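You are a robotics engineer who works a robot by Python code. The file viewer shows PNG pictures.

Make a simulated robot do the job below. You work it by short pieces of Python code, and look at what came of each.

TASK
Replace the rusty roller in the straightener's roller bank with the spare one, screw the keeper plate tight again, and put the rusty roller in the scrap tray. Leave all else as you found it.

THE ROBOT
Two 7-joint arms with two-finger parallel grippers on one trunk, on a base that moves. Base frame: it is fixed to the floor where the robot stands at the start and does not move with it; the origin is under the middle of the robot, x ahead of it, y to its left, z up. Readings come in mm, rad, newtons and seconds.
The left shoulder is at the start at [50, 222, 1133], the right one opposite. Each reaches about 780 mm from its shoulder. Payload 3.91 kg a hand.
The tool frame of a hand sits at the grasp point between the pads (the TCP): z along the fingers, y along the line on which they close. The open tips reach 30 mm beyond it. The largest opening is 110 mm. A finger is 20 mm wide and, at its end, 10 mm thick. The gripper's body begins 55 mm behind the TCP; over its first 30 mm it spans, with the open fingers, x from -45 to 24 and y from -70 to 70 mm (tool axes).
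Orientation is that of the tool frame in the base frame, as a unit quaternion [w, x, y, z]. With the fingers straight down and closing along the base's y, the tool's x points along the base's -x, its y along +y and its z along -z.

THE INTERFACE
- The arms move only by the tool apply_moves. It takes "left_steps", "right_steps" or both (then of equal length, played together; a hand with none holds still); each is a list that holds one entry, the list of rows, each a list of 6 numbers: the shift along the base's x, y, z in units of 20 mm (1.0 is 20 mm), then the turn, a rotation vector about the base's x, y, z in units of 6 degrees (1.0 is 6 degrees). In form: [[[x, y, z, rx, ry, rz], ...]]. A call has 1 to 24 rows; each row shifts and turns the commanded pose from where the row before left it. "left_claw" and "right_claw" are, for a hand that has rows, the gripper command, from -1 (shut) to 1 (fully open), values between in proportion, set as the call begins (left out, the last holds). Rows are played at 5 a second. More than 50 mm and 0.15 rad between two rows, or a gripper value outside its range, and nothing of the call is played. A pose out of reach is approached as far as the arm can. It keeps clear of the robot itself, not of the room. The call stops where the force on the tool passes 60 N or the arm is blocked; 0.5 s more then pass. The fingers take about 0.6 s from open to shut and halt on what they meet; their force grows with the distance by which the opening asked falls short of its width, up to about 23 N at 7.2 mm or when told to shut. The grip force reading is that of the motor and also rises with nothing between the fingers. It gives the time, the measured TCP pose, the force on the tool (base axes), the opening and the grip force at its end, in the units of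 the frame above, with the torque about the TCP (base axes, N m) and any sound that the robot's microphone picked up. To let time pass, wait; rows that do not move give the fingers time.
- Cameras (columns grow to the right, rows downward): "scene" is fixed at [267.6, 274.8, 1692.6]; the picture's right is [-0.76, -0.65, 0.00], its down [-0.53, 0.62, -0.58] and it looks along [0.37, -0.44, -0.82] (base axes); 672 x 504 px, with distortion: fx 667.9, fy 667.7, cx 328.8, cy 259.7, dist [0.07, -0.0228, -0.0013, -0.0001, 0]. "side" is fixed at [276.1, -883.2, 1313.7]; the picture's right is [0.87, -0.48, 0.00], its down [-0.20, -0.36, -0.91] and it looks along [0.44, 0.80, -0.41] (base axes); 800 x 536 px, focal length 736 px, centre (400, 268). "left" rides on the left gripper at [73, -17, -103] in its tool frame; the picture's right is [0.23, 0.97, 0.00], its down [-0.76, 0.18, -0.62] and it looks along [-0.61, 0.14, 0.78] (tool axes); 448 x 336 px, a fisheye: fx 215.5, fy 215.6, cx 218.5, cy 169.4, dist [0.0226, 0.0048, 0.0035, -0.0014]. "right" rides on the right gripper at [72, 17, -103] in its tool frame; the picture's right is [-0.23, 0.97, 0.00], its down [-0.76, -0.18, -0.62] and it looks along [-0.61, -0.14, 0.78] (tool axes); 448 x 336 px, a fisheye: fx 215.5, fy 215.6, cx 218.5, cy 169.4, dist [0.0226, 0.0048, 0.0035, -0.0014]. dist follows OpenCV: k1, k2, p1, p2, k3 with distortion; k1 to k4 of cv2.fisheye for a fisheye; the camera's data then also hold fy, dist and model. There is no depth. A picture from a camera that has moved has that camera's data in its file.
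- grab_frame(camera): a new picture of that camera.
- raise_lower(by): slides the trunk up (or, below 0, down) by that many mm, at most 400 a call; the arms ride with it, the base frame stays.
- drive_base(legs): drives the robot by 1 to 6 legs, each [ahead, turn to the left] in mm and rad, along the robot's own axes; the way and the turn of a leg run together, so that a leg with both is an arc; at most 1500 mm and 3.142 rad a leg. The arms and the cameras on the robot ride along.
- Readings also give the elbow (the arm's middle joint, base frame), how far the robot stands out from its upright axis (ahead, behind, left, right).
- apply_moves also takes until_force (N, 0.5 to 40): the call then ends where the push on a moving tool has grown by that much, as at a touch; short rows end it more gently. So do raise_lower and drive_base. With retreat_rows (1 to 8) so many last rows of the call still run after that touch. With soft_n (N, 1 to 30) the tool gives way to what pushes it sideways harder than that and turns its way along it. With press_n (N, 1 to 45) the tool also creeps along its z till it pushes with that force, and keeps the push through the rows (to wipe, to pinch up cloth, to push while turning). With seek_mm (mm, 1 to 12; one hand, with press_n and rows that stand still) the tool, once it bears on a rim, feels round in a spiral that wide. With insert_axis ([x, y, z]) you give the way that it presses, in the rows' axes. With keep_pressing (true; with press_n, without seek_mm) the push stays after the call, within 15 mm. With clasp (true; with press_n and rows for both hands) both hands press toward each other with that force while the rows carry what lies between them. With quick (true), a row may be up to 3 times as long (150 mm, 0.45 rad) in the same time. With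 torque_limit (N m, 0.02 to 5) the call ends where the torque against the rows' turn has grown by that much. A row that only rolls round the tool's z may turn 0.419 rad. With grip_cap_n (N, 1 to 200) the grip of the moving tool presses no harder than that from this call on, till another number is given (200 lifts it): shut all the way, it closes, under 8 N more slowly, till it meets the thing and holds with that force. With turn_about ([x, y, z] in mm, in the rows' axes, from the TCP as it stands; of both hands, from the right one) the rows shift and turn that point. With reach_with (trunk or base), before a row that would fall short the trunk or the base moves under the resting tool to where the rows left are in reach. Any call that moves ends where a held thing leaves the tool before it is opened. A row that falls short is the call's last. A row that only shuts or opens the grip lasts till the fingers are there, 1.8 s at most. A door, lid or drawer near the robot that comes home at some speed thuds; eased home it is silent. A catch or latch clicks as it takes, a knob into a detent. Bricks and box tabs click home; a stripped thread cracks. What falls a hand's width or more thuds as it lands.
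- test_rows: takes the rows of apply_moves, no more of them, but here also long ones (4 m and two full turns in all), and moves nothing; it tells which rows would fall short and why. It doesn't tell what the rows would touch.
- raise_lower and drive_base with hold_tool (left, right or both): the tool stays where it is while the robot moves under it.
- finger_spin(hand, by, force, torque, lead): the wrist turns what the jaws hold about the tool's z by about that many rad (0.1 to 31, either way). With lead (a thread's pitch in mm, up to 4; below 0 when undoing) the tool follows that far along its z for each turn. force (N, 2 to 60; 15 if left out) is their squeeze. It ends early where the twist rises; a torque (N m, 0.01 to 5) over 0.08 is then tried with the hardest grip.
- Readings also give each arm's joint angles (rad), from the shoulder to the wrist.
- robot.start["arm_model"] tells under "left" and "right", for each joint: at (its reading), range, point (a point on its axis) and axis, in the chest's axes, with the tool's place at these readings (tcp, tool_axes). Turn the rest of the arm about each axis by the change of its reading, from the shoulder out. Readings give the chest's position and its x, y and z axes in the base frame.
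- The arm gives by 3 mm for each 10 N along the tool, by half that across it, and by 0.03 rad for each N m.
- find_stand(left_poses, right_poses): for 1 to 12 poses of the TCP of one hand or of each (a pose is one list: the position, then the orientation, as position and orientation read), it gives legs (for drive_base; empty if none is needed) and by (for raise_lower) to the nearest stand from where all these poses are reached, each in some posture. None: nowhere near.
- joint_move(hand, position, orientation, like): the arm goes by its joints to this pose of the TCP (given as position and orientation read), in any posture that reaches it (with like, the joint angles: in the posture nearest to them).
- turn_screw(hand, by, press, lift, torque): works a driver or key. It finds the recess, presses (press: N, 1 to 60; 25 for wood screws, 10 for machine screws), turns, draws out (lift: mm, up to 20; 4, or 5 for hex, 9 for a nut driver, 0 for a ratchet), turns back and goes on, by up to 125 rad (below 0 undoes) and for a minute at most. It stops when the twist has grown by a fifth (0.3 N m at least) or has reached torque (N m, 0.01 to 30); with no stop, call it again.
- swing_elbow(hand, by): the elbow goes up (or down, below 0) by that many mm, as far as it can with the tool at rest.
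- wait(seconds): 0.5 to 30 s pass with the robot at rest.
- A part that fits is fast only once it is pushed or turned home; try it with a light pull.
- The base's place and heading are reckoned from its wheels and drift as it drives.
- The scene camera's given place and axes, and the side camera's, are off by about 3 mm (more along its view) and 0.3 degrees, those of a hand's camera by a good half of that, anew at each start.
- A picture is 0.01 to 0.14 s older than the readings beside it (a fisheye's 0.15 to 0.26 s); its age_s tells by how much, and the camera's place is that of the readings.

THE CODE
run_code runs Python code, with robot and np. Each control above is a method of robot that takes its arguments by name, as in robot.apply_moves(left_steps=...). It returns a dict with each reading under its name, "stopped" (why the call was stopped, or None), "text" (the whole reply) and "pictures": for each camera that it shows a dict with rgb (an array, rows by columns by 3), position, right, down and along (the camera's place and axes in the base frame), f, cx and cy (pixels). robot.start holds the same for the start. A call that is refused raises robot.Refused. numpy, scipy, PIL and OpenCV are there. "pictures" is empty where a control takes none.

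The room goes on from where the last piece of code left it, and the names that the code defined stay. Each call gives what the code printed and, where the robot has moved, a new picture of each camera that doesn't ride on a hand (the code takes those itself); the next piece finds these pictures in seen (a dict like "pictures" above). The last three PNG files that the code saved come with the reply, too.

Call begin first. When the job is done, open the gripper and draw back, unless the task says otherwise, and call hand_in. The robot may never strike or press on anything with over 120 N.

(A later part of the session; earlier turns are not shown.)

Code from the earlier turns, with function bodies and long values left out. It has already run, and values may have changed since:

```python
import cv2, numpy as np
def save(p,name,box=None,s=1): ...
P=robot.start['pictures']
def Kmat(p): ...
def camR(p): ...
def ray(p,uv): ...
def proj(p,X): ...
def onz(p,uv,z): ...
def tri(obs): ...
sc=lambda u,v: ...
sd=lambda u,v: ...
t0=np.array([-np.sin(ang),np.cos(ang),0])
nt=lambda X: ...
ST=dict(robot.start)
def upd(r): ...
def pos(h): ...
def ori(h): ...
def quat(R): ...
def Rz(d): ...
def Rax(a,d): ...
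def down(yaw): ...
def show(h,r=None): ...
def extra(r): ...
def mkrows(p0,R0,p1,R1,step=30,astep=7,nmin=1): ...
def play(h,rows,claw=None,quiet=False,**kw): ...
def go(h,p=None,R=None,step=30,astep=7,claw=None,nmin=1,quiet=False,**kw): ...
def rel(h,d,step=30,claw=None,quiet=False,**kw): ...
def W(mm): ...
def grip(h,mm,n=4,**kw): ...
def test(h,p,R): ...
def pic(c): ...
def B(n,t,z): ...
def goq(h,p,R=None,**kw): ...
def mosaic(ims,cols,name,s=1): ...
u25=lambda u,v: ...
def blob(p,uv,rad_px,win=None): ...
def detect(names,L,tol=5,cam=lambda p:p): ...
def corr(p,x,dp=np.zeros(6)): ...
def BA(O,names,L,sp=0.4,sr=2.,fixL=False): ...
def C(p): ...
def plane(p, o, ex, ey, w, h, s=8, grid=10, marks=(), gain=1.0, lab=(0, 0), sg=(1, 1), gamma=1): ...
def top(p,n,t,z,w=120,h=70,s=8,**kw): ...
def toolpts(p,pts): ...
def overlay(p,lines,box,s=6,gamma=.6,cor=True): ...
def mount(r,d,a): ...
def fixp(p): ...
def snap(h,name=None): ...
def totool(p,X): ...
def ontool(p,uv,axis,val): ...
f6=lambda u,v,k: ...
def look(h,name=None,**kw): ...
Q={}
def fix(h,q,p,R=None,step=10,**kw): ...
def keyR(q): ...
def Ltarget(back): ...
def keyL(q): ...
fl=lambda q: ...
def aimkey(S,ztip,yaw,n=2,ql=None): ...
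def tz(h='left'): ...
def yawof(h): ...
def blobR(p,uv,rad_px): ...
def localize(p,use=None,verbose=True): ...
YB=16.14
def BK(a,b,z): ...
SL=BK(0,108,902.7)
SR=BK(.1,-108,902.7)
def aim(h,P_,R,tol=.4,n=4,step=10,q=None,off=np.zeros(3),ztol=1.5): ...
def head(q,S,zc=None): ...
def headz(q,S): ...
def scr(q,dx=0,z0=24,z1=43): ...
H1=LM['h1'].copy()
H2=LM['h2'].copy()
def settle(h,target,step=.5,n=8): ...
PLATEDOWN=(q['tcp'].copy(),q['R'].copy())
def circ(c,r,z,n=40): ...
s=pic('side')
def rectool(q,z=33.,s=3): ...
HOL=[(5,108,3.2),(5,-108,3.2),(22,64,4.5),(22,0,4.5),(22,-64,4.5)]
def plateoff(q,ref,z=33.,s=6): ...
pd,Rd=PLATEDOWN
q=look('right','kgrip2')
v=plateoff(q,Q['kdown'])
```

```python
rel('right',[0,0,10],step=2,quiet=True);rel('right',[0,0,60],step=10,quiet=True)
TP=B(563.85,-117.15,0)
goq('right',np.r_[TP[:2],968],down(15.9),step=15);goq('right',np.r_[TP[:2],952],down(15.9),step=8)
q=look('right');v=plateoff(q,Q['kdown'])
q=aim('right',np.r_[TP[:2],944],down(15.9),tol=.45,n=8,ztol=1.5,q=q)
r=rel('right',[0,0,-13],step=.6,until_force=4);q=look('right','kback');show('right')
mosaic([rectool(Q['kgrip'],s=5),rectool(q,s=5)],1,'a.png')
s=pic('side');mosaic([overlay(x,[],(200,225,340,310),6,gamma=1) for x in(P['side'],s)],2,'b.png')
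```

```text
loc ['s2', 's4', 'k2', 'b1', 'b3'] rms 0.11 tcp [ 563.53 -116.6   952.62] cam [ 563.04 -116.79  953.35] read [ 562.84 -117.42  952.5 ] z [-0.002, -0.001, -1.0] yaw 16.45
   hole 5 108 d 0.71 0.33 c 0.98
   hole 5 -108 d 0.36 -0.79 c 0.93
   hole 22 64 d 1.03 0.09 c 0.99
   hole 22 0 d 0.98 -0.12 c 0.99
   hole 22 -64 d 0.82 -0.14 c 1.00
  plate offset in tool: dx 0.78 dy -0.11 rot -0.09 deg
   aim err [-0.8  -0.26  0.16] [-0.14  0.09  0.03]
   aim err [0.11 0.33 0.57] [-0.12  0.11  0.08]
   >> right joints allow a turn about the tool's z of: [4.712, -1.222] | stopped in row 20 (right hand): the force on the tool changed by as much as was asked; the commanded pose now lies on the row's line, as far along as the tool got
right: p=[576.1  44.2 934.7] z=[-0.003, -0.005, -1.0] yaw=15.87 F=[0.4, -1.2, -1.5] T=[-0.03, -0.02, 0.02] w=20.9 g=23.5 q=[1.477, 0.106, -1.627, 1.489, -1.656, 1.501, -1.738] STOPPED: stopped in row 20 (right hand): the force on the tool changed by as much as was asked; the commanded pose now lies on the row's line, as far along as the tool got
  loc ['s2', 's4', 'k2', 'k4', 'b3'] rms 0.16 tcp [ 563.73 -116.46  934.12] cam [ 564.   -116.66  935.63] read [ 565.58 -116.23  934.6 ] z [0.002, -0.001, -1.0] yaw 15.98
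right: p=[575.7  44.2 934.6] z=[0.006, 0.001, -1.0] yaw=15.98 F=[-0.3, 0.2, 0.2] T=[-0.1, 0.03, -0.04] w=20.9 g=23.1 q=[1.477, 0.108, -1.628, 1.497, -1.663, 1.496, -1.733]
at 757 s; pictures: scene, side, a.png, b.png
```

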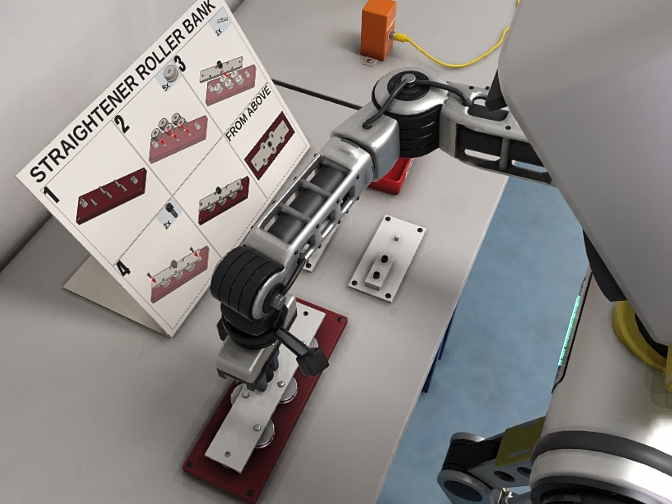

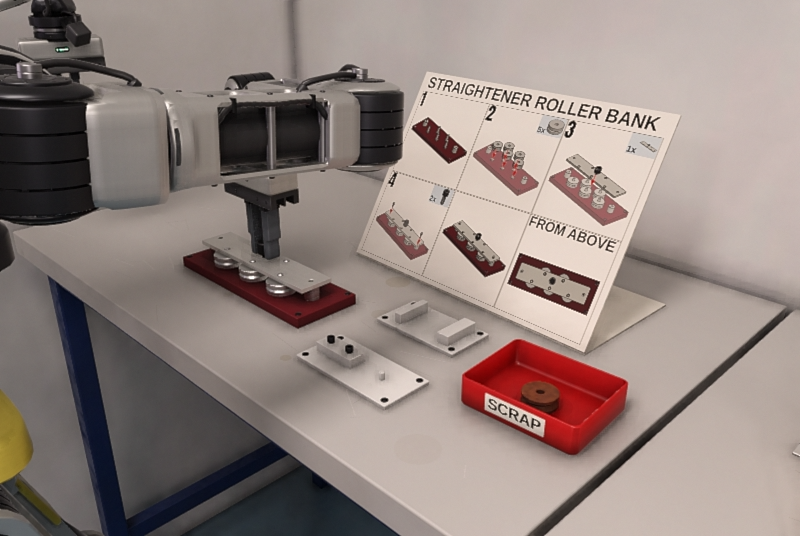

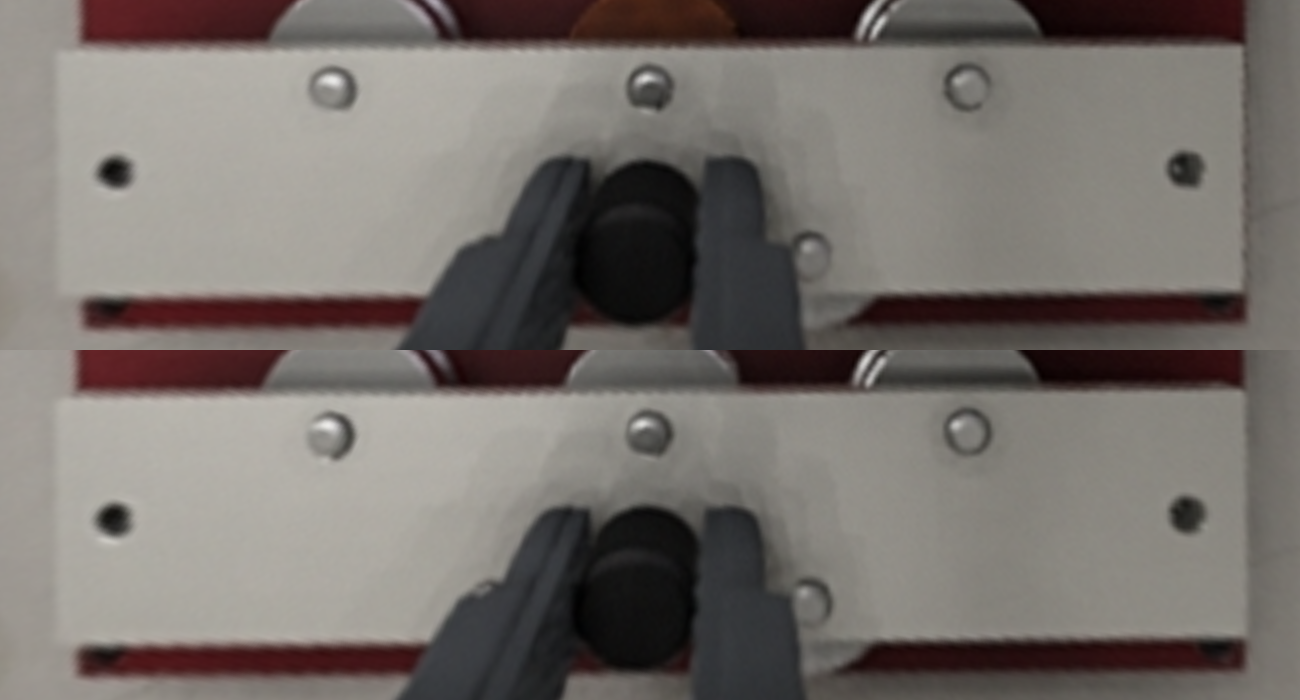

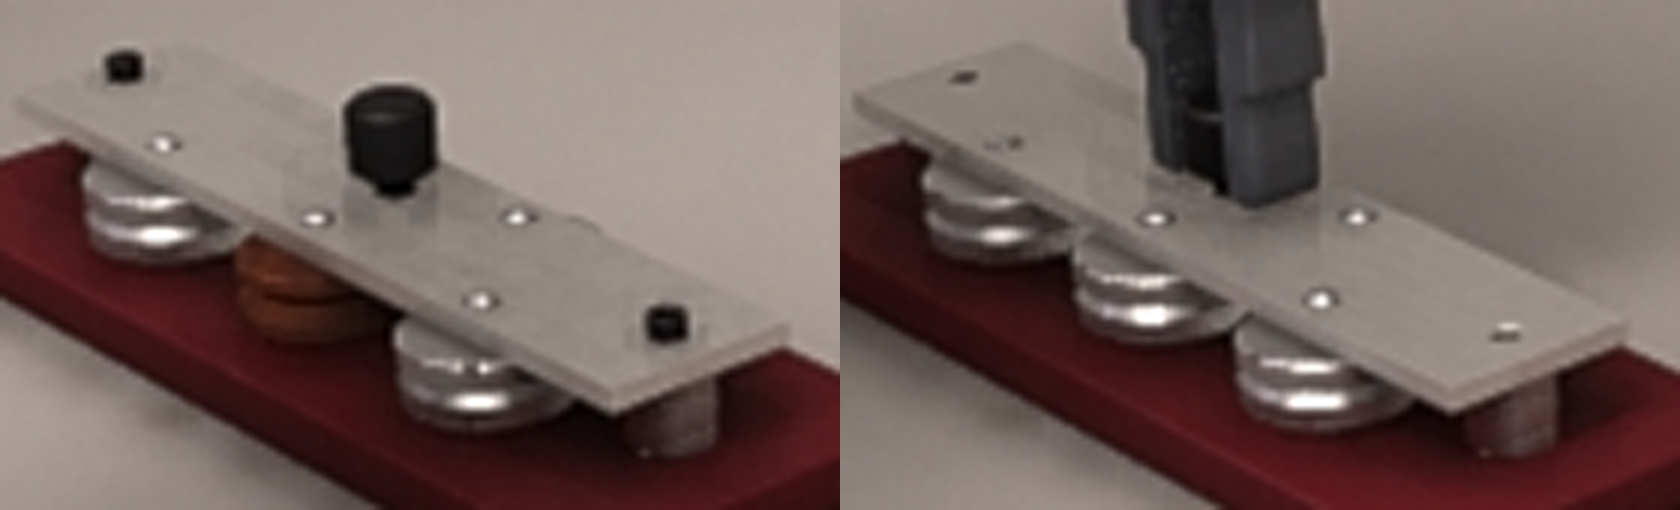

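```python
play('right',[[*(-.55*t0/20+np.array([0,0,-.3/20])),0,0,0]]+[[0.]*6]*3);q=look('right');a=rectool(q,s=5)
grip('right',34,n=4,quiet=True);q=look('right');b=rectool(q,s=5)
rel('right',[0,0,45],step=8,quiet=True);q=look('right','pl1')
mosaic([rectool(Q['kpre'],s=5),a,b],1,'a.png')
mk=[(BK(a_,b_,0),4.5) for a_,b_ in((-17,0),(-17,64),(-17,-64),(17,32),(17,-32))]+[(SL,3.2),(SR,3.2)]
mosaic([top(Q[k],557,-117,901,260,70,5,marks=mk) for k in('kn0','pl1')],1,'b.png')
```

```text
>> right joints allow a turn about the tool's z of: [4.712, -1.222]
right: p=[576.5  43.2 933.6] z=[0.006, 0.001, -1.0] yaw=15.98 F=[0.0, 1.5, -0.2] T=[-0.05, -0.01, -0.03] w=20.9 g=22.9 q=[1.477, 0.11, -1.628, 1.497, -1.662, 1.496, -1.733]
  loc ['s2', 's4', 'k2', 'k4', 'b1', 'b3'] rms 0.11 tcp [ 564.29 -117.2   933.94] cam [ 563.84 -116.59  934.01] read [ 566.07 -117.41  933.6 ] z [0.003, -0.001, -1.0] yaw 15.92
  loc ['s2', 's4', 'k2', 'k4', 'b1', 'b3'] rms 0.11 tcp [ 564.32 -117.16  933.93] cam [ 563.94 -116.62  933.91] read [ 566.17 -117.43  933.6 ] z [0.003, -0.001, -1.0] yaw 15.91
  loc ['s2', 's4', 'k2', 'b1', 'b3'] rms 0.07 tcp [ 563.77 -117.6   978.75] cam [ 563.39 -117.5   978.64] read [ 564.56 -118.33  978.6 ] z [0.002, -0.001, -1.0] yaw 15.88
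at 762 s; pictures: scene, side, a.png, b.png
```

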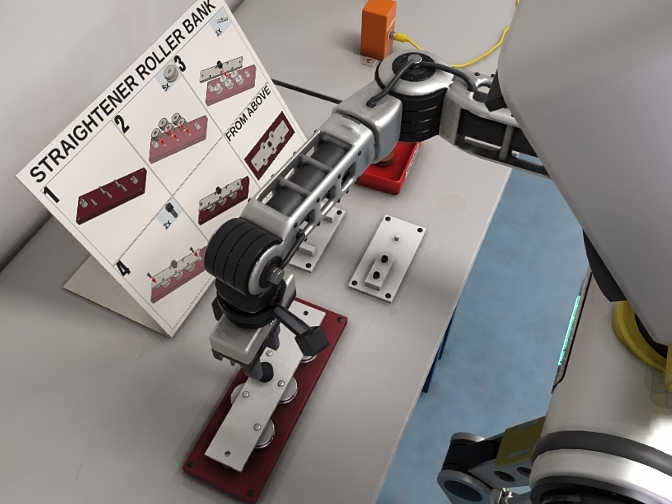

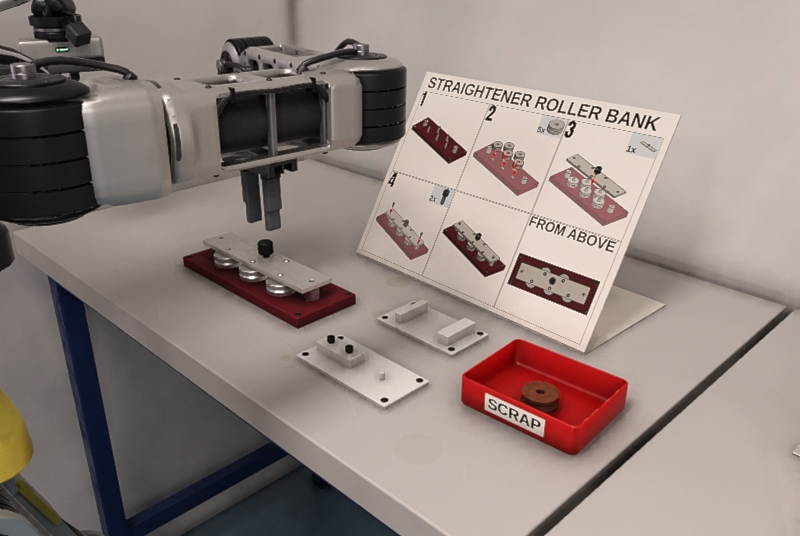

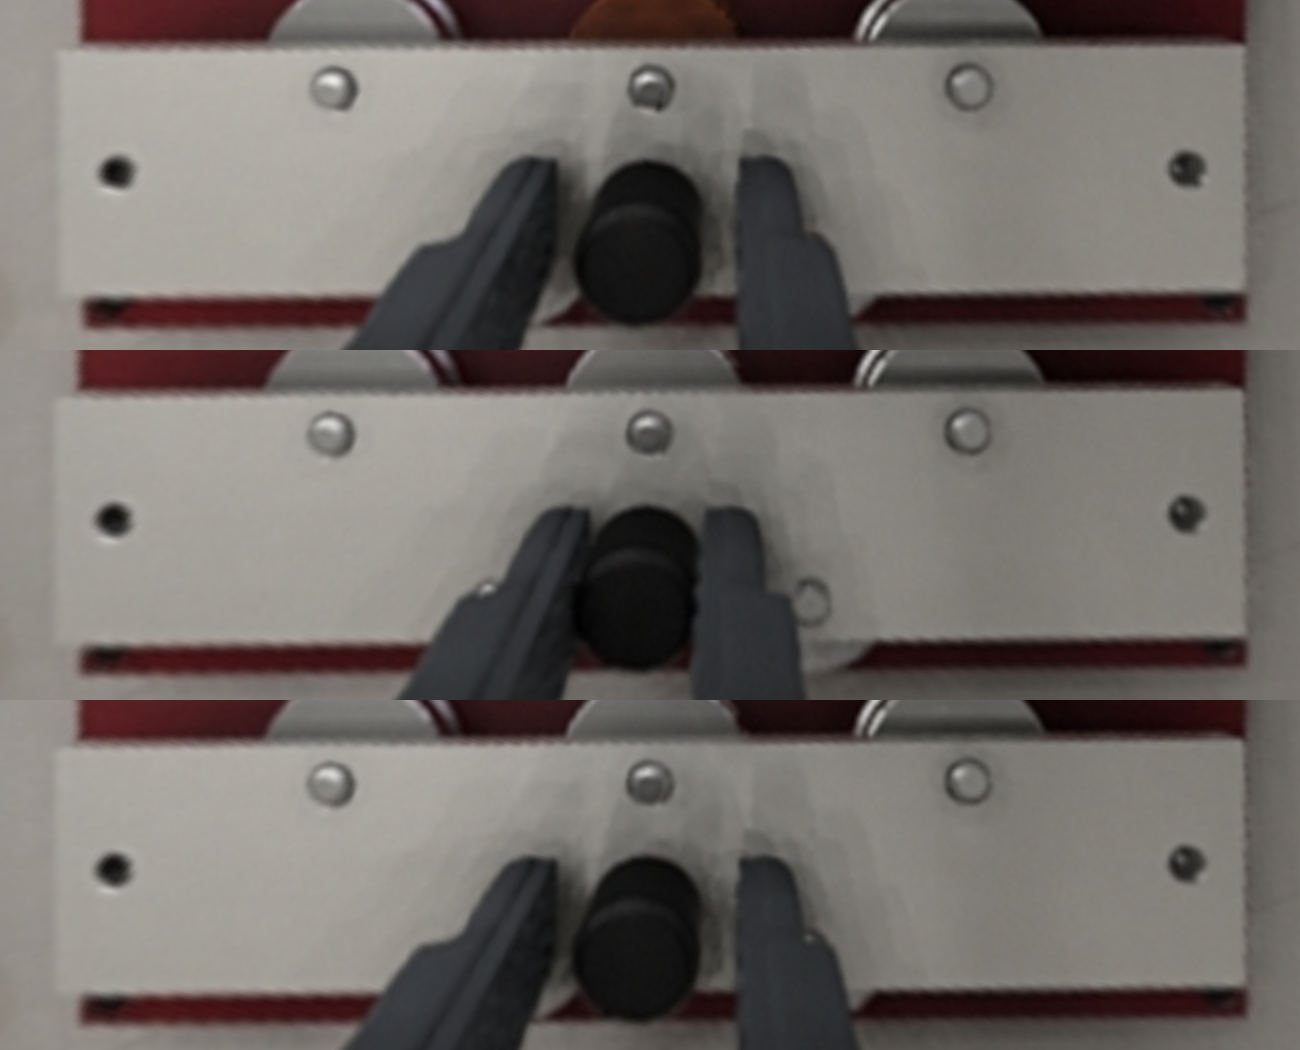

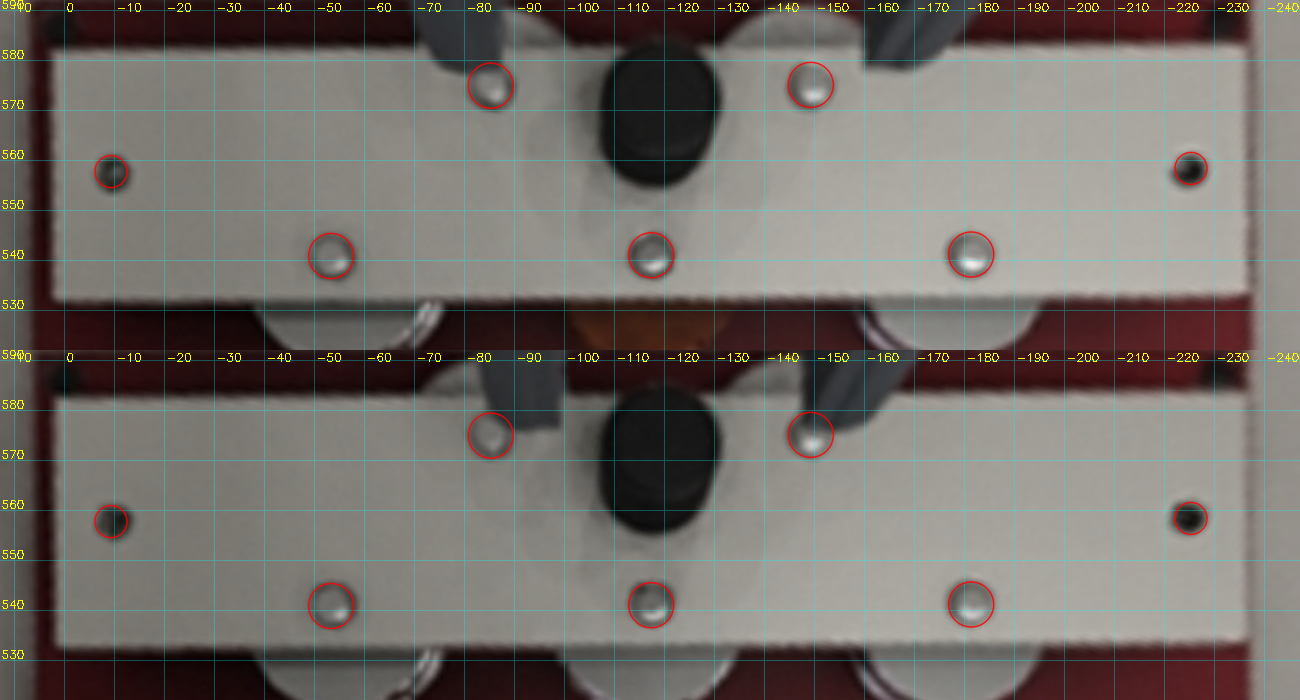

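```python
HM=(H1+H2)/2
goq('right',np.r_[HM[:2],978],down(-40),claw=W(70));goq('right',np.r_[HM[:2],935],down(-40));qa=look('right')
goq('right',np.r_[HM[:2],935],down(-130),astep=8);qb=look('right')
goq('right',np.r_[HM[:2],935],down(-40),astep=8);goq('right',np.r_[HM[:2],935],down(55),astep=8);qc=look('right')
HH=[]
for H in(H1,H2):
    ob=[]
    for q in(qa,qb,qc):
        S_=H+[0,0,5];d=np.linalg.norm(S_-q['position']);b=blob(q,proj(q,S_)[0],5.2*q['f']/d,win=12)
        if b: ob.append((q,b[1]))
    X,e=tri(ob);print(nt(X),nt(H),e);HH.append(X)
mosaic([overlay(q,[[HH[0]],[HH[1]]],(160,70,280,170),5) for q in(qa,qb,qc)],3,'a.png')
```

```text
loc ['s2', 's4', 'k2', 'k4', 'b2'] rms 0.19 tcp [ 499.   -352.    932.75] cam [ 500.07 -351.82  933.45] read [ 499.95 -353.01  933.5 ] z [0.003, -0.002, -1.0] yaw -40.01
  loc ['s2', 's3', 's4', 'b1'] rms 0.07 tcp [ 496.9  -350.68  935.09] cam [ 497.98 -350.85  935.81] read [ 497.09 -349.59  934.5 ] z [0.001, -0.001, -1.0] yaw -130.26
  loc ['s1', 's2', 's3', 's4'] rms 0.06 tcp [ 496.25 -353.33  935.66] cam [ 496.   -353.66  936.16] read [ 497.55 -352.32  936.3 ] z [0.003, 0.002, -1.0] yaw 55.00
[ 498.86 -369.06  881.22] [ 498.9  -368.79  876.64] [0.25 0.11 0.19]
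[ 498.7  -336.71  881.48] [ 498.77 -336.7   876.58] [0.16 0.2  0.24]
at 775 s; pictures: scene, side, a.png
```

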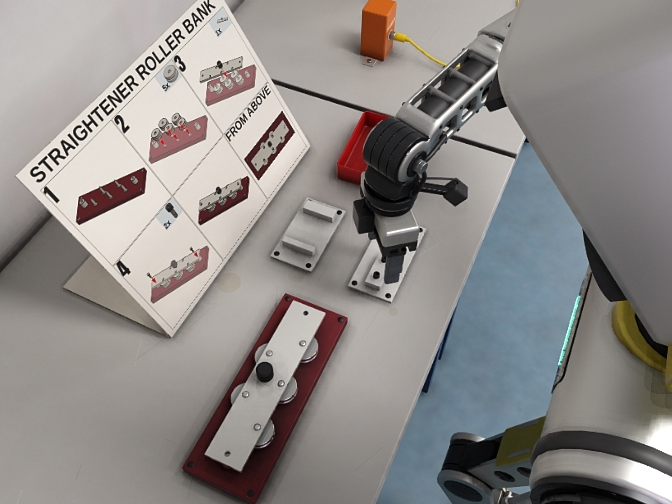

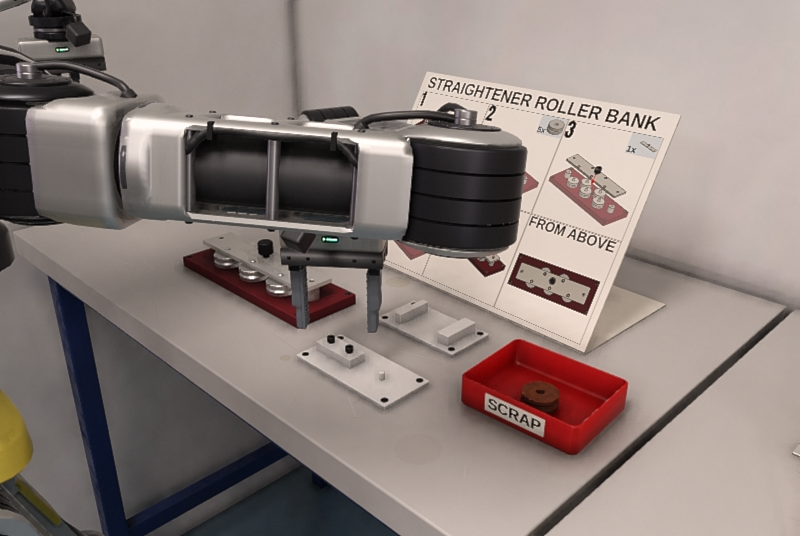

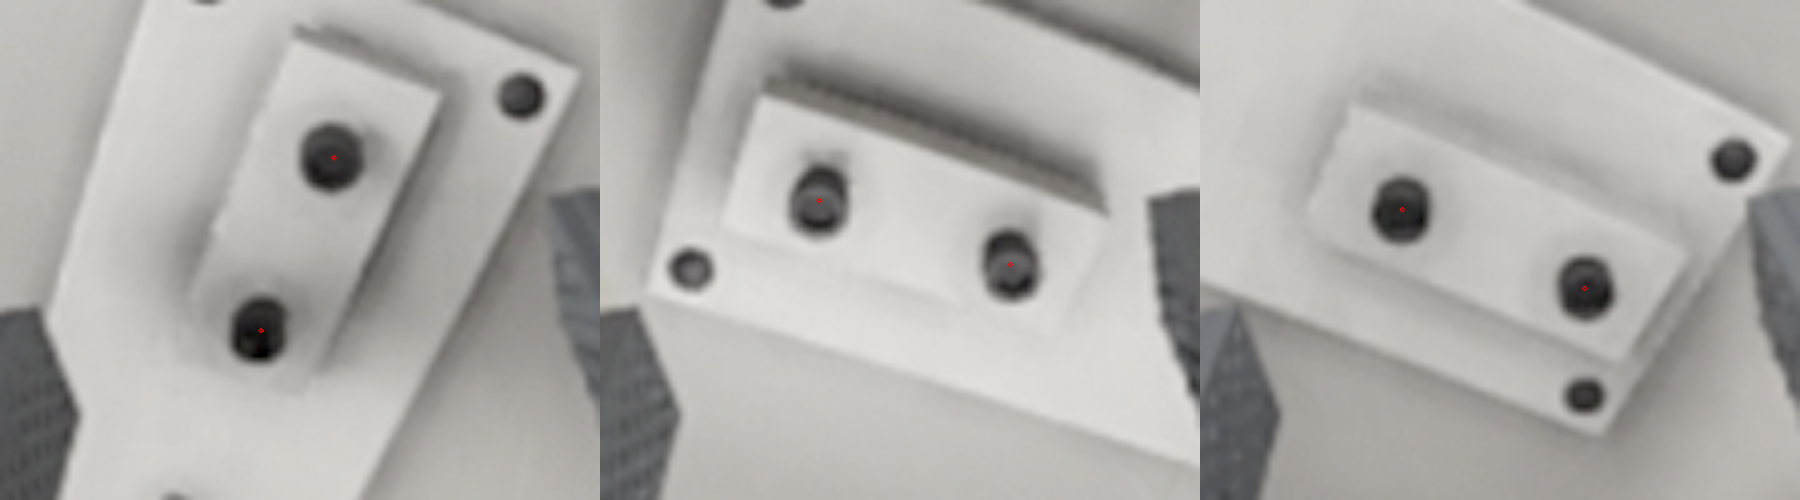

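```python
def pickscrew(X,yaw=55):
    goq('right',np.r_[X[:2],930],down(yaw),claw=W(19))
    q=aim('right',np.r_[X[:2],922],down(yaw),tol=1.0,n=3)
    q=aim('right',np.r_[X[:2],910.2],down(yaw),tol=.45,n=8,q=q,step=3,ztol=.9)
    head(q,X)
    play('right',[[0.]*6]*3,W(12),quiet=True,grip_cap_n=200)
    play('right',[[0.]*6]*5,-1,quiet=True,grip_cap_n=200);qg=look('right');show('right')
    tip=totool(qg,np.r_[X[:2],865.3]);print('tip in tool',tip)
    r=rel('right',[0,0,16],step=1,until_force=6,quiet=True);q=look('right');s=pic('side')
    mosaic([overlay(x,scr(x,tip[0],25,tip[2]),(190,100,250,160),10) for x in(qg,q)],2,'a.png');save(s,'b.png',(300,290,400,390),8)
    return tip
tip=pickscrew(HH[0])
```

```text
aim err [ 0.11 -0.19 -0.24] [ 0.07 -0.11 -0.04]
   aim err [ 0.55 -0.32  0.4 ] [ 0.06 -0.06 -0.06]
   aim err [ 0.18  0.28 -0.14] [ 0.03 -0.2  -0.08]
  head [ 499.3  -368.49  881.22] in tool [-0.3   0.11 28.84] area 168.75
  loc ['s1', 's2', 's3'] rms 0.08 tcp [ 499.08 -368.87  909.97] cam [ 499.5  -369.67  910.85] read [ 499.8  -368.05  910.3 ] z [0.003, 0.0, -1.0] yaw 54.91
right: p=[ 581.9 -216.   910.3] z=[0.003, 0.004, -1.0] yaw=54.77 F=[-0.9, -0.7, 0.4] T=[0.0, 0.0, 0.02] w=8.5 g=22.9 q=[1.452, 1.004, -1.723, 2.171, -1.77, 1.398, -2.62]
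tip in tool [ 0.42  0.07 44.67]
  loc ['s1', 's2', 's3'] rms 0.04 tcp [ 498.03 -368.72  925.86] cam [ 498.14 -367.96  925.74] read [ 498.66 -368.76  926.3 ] z [0.003, -0.0, -1.0] yaw 54.97
at 787 s; pictures: scene, side, a.png, b.png
```

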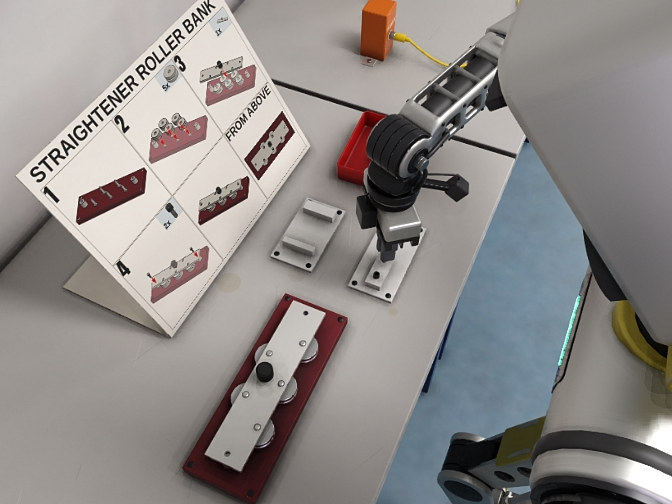

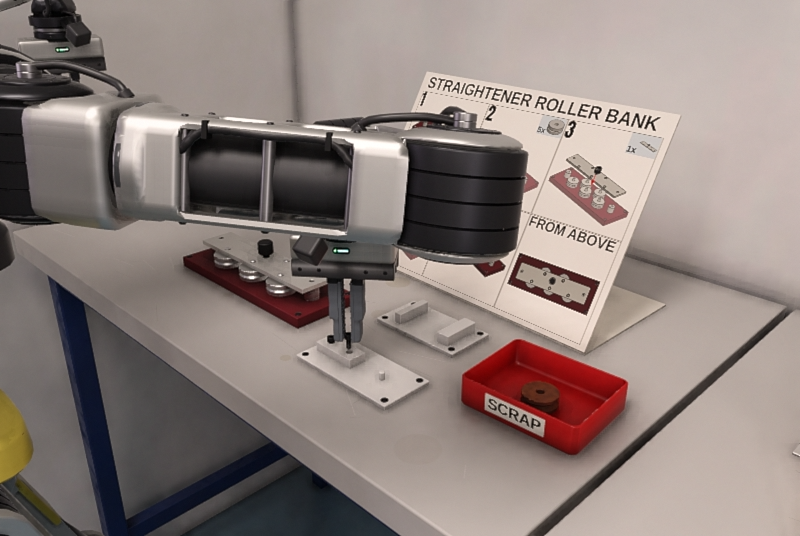

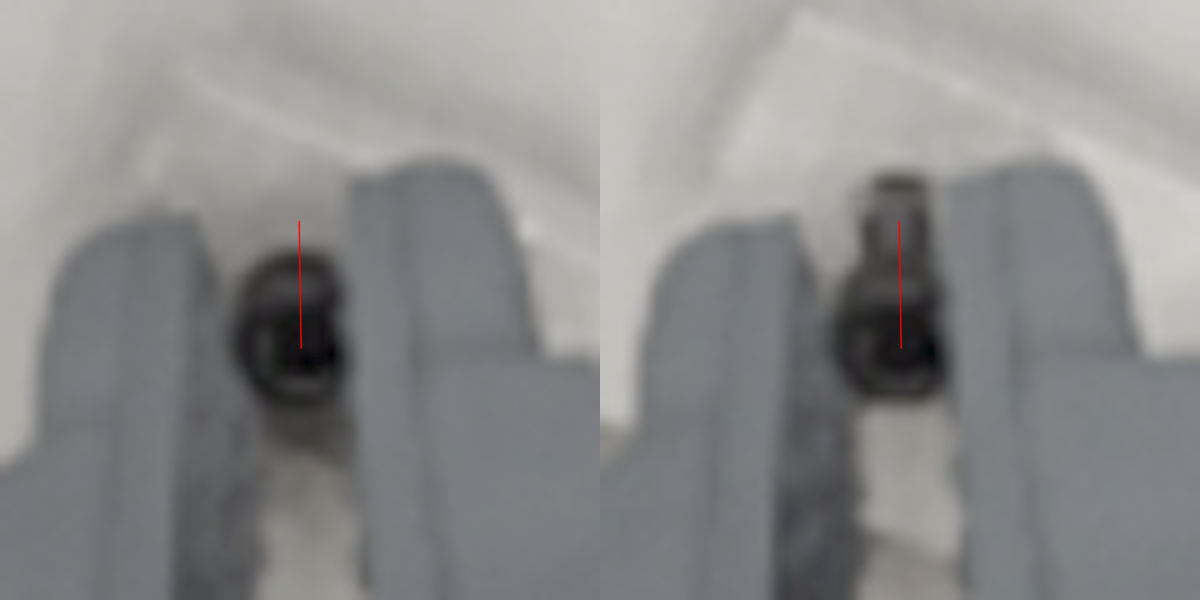

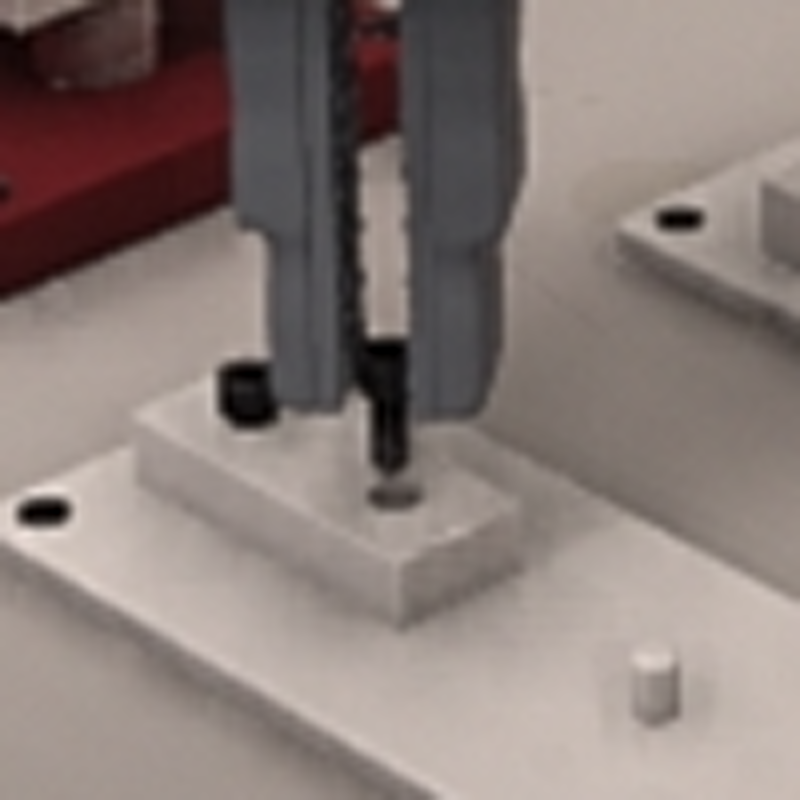

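```python
def setscrew(S,tip,box,yaw=55):
    rel('right',[0,0,60],step=12,quiet=True)
    goq('right',np.r_[S[:2],985],down(yaw),step=25);goq('right',np.r_[S[:2],960],down(yaw),step=10)
    off=np.array([tip[0]*.7,0,tip[2]])
    q=aim('right',np.r_[S[:2],905],down(yaw),off=off,tol=.4,n=8,ztol=1.5)
    a=overlay(q,scr(q,off[0],25,off[2])+[[np.r_[S[:2],901]]],(190,100,250,160),10)
    r=rel('right',[0,0,-16],step=.7,until_force=2.5);q=look('right');show('right');print('tip at',nt(toolpts(q,[off])[0]))
    mosaic([a,overlay(q,scr(q,off[0],25,off[2])+[[np.r_[S[:2],901]]],(190,100,250,160),10)],2,'a.png');save(pic('side'),'b.png',box,9)
    return q
SR=B(558.3,-225.2,902.7);SL=B(557.7,-9.2,902.7)
q=setscrew(SR,tip,(275,230,355,310))
```

```text
aim err [ 0.25 -0.26  0.04] [ 0.49 -0.05 -0.15]
   aim err [ 0.35 -0.25  0.04] [-0.22  0.13 -0.12]
   aim err [-0.98  0.48  1.01] [-0.07 -0.26 -0.12]
   aim err [ 0.37 -0.13  0.05] [-0.03 -0.33 -0.11]
   >> right joints allow a turn about the tool's z of: [5.411, -0.524] | stopped in row 23 (right hand): the force on the tool changed by as much as was asked; the commanded pose now lies on the row's line, as far along as the tool got
right: p=[599.4 -61.3 936. ] z=[-0.003, -0.004, -1.0] yaw=54.92 F=[-0.4, 0.3, 0.7] T=[0.03, 0.02, 0.0] w=8.3 g=22.7 q=[1.518, 0.459, -1.676, 1.787, -1.642, 1.459, -2.473] STOPPED: stopped in row 23 (right hand): the force on the tool changed by as much as was asked; the commanded pose now lies on the row's line, as far along as the tool got
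  loc ['s4', 'k2', 'k4', 'b1', 'b2'] rms 0.08 tcp [ 558.8  -224.87  935.8 ] cam [ 558.9  -225.34  935.75] read [ 559.24 -224.27  936.  ] z [-0.002, -0.002, -1.0] yaw 54.90
right: p=[599.4 -61.4 936. ] z=[0.0, 0.0, -1.0] yaw=54.87 F=[0.4, 4.1, -1.4] T=[0.06, -0.06, -0.03] w=8.3 g=22.6 q=[1.518, 0.463, -1.676, 1.791, -1.644, 1.456, -2.473]
tip at [ 558.5  -225.13  891.13]
at 802 s; pictures: scene, side, a.png, b.png
```

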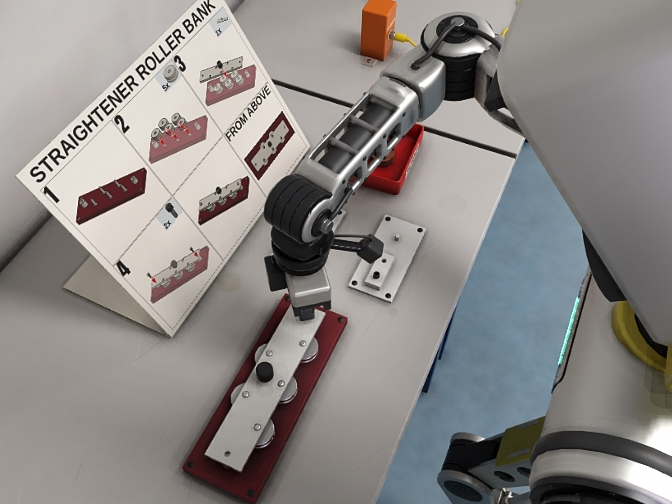

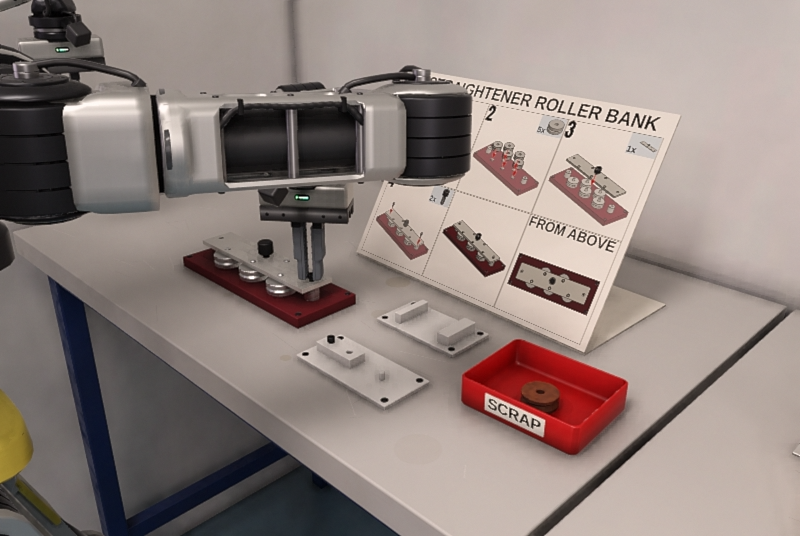

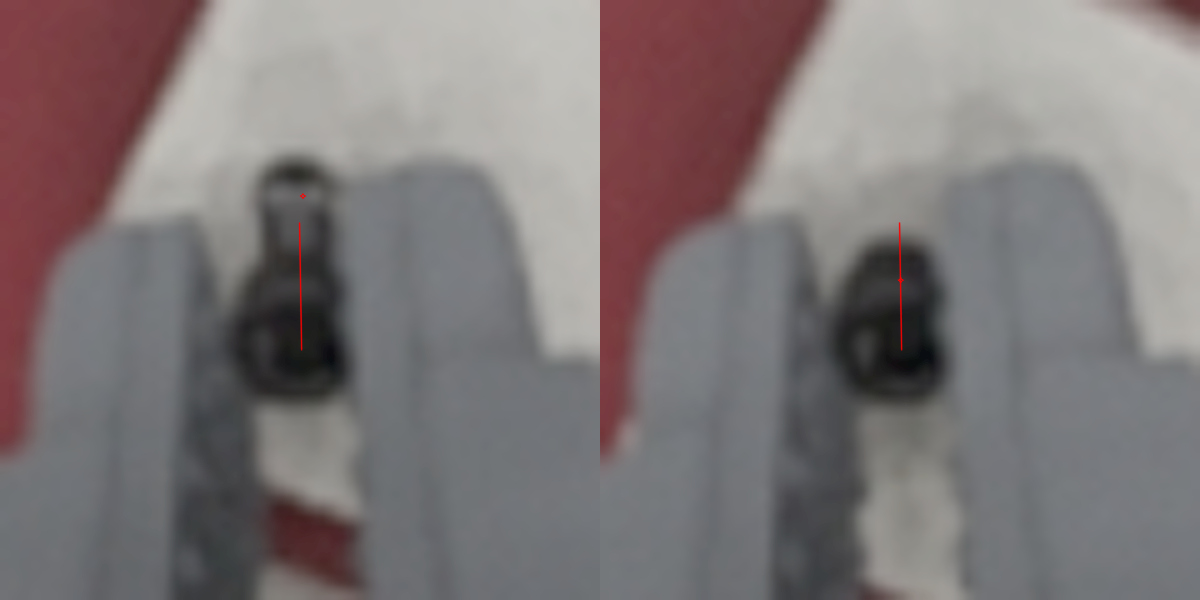

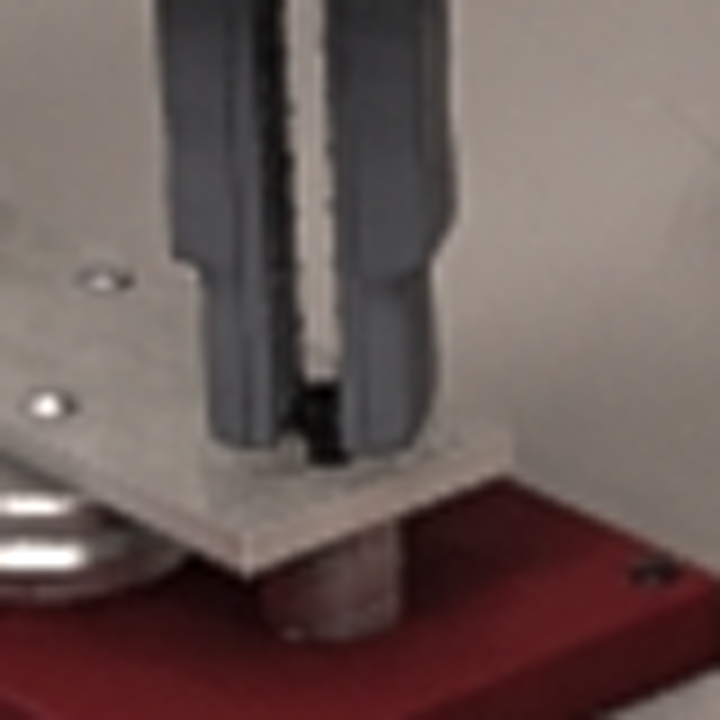

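```python
def startthread():
    play('right',[[0.]*6]*3,press_n=4)
    for i in range(4):
        r=play('right',[[0,0,0,0,0,-7/6]]*10+[[0.]*6]*2,press_n=4,quiet=True)
        print('yaw %.1f'%yawof('right'),pos('right'),ST['right_ft_force'],ST['right_ft_torque'],ST['right_joint angles'][6]);extra(r)
        if r.get('stopped') or abs(ST['right_ft_torque'][2])>.12: break
    q=look('right');show('right')
    z0=pos('right')[2]
    for i in range(3):
        play('right',[[0,0,1/20,0,0,0]]+[[0.]*6]*3,quiet=True);print('pull',pos('right')[2]-z0,ST['right_ft_force'])
        if ST['right_ft_force'][2]<-3: break
    play('right',[[0,0,-(max(-ST['right_ft_force'][2],0)*.3)/20,0,0,0]]+[[0.]*6]*3,quiet=True)
    q=look('right');show('right');save(overlay(q,[],(190,100,250,160),10),'a.png')
startthread()
```

```text
>> right joints allow a turn about the tool's z of: [5.411, -0.524]
right: p=[599.3 -61.5 935.9] z=[0.0, 0.0, -1.0] yaw=54.87 F=[0.1, 2.2, 5.5] T=[0.06, 0.01, 0.01] w=8.3 g=23.3 q=[1.518, 0.464, -1.676, 1.791, -1.646, 1.456, -2.473]
yaw -15.1 [599.9 -61.9 935. ] [0.3, 0.8, 4.5] [0.06, -0.01, 0.01] -1.257
   >> right joints allow a turn about the tool's z of: [4.363, -1.745]
yaw -84.9 [599.5 -62.1 934.8] [-1.0, -0.7, 3.2] [-0.02, 0.05, -0.05] -0.04
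   >> right joints allow a turn about the tool's z of: [3.142, -2.967]
yaw -155.0 [598.9 -61.3 934.8] [-1.4, 1.9, 3.9] [0.09, 0.05, 0.0] 1.176
   >> right joints allow a turn about the tool's z of: [1.92, -4.189]
yaw 135.2 [599.2 -60.9 934.5] [-1.3, 1.8, 5.3] [0.08, -0.03, 0.04] 2.381
   >> right joints allow a turn about the tool's z of: [0.698, -5.411]
  loc ['s2', 's4', 'b1', 'b2'] rms 0.03 tcp [ 558.44 -224.87  934.57] cam [ 558.34 -223.83  934.76] read [ 559.19 -223.73  934.5 ] z [-0.005, -0.001, -1.0] yaw 135.06
right: p=[599.2 -60.9 934.5] z=[-0.003, -0.001, -1.0] yaw=135.18 F=[-0.8, 1.7, 4.5] T=[0.04, 0.04, -0.01] w=8.4 g=23.2 q=[1.316, 0.459, -1.436, 1.787, -1.785, 1.639, 2.382]
pull 0.0 [-0.4, 2.2, 2.2]
pull 0.0 [0.3, 3.7, -0.1]
pull 0.0 [-1.8, 3.4, -2.0]
  loc ['s2', 's4', 'b1', 'b2'] rms 0.07 tcp [ 558.6  -225.09  934.57] cam [ 559.66 -226.06  934.03] read [ 559.16 -223.83  934.5 ] z [-0.006, 0.002, -1.0] yaw 134.88
right: p=[599.2 -61.  934.5] z=[-0.006, 0.0, -1.0] yaw=135.08 F=[-1.5, 2.3, -0.7] T=[0.11, 0.0, 0.01] w=8.4 g=22.8 q=[1.314, 0.461, -1.435, 1.789, -1.784, 1.637, 2.382]
at 817 s; pictures: scene, side, a.png
```

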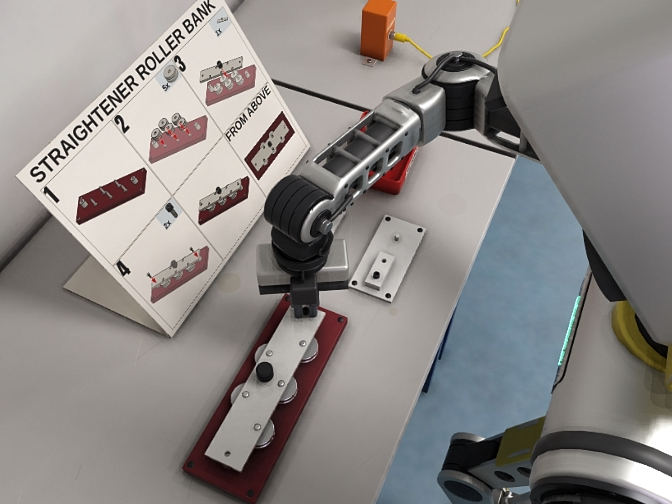

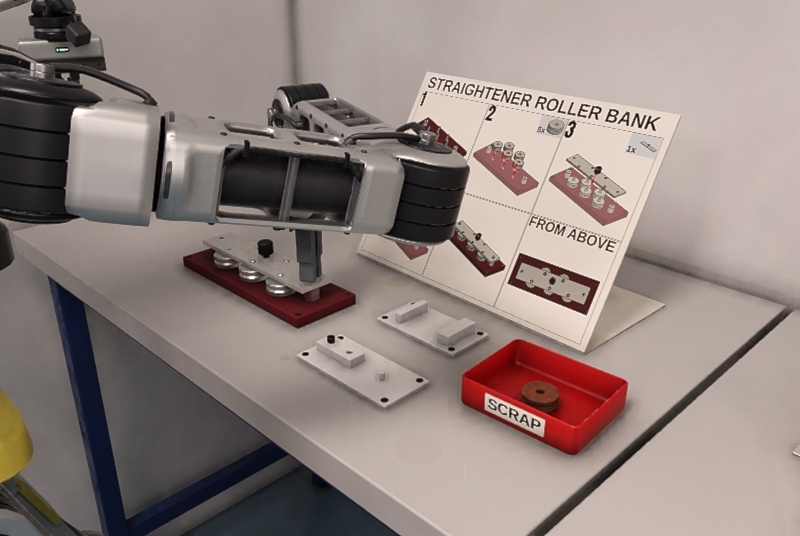

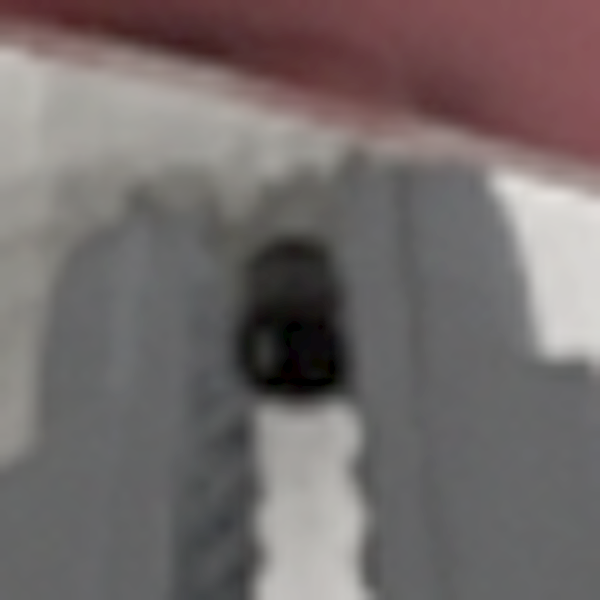

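```python
def spindown(S):
    grip('right',19,n=4,quiet=True)
    rel('right',[0,0,3],quiet=True)
    play('right',[[0,0,0,0,0,7.5/6]]*22,quiet=True)
    q=aim('right',np.r_[S[:2],935.2],down(-50),tol=.55,n=6,ztol=.8);headz(q,S)
    r=upd(robot.finger_spin(hand='right',by=16,lead=0.8,force=15));extra(r);show('right',r)
    q=look('right');headz(q,S);save(overlay(q,[[S]],(190,100,250,160),10),'a.png');return q
q=spindown(SR);save(pic('side'),'b.png',(275,230,355,310),9)
```

```text
aim err [-0.44  0.52  0.67] [ 0.2  -0.06 -0.04]
   aim err [ 0.35 -0.67 -0.2 ] [ 0.18 -0.02 -0.17]
   aim err [0.27 0.41 0.65] [-0.03  0.52  0.41]
   aim err [-0.27  0.37 -0.66] [-0.23 -0.14 -0.08]
  head on axis [ 558.71 -225.11  906.5 ] 167.0625
   >> fingers rolled: 16.005 | strokes: 6
right: p=[598.5 -62.1 930.9] z=[0.002, -0.004, -1.0] yaw=112.59 F=[0.4, 0.5, -0.6] T=[-0.02, 0.02, -0.01] w=15.7 g=0.0 q=[1.126, 0.417, -1.223, 1.789, -1.944, 1.801, 2.724]
  loc ['k4', 'b1', 'b2'] rms 0.07 tcp [ 558.41 -224.91  931.53] cam [ 558.44 -225.07  931.28] read [ 558.28 -224.72  931.  ] z [0.002, -0.006, -1.0] yaw 112.55
  head on axis [ 558.54 -225.22  904.99] 167.375
at 874 s; pictures: scene, side, a.png, b.png
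```

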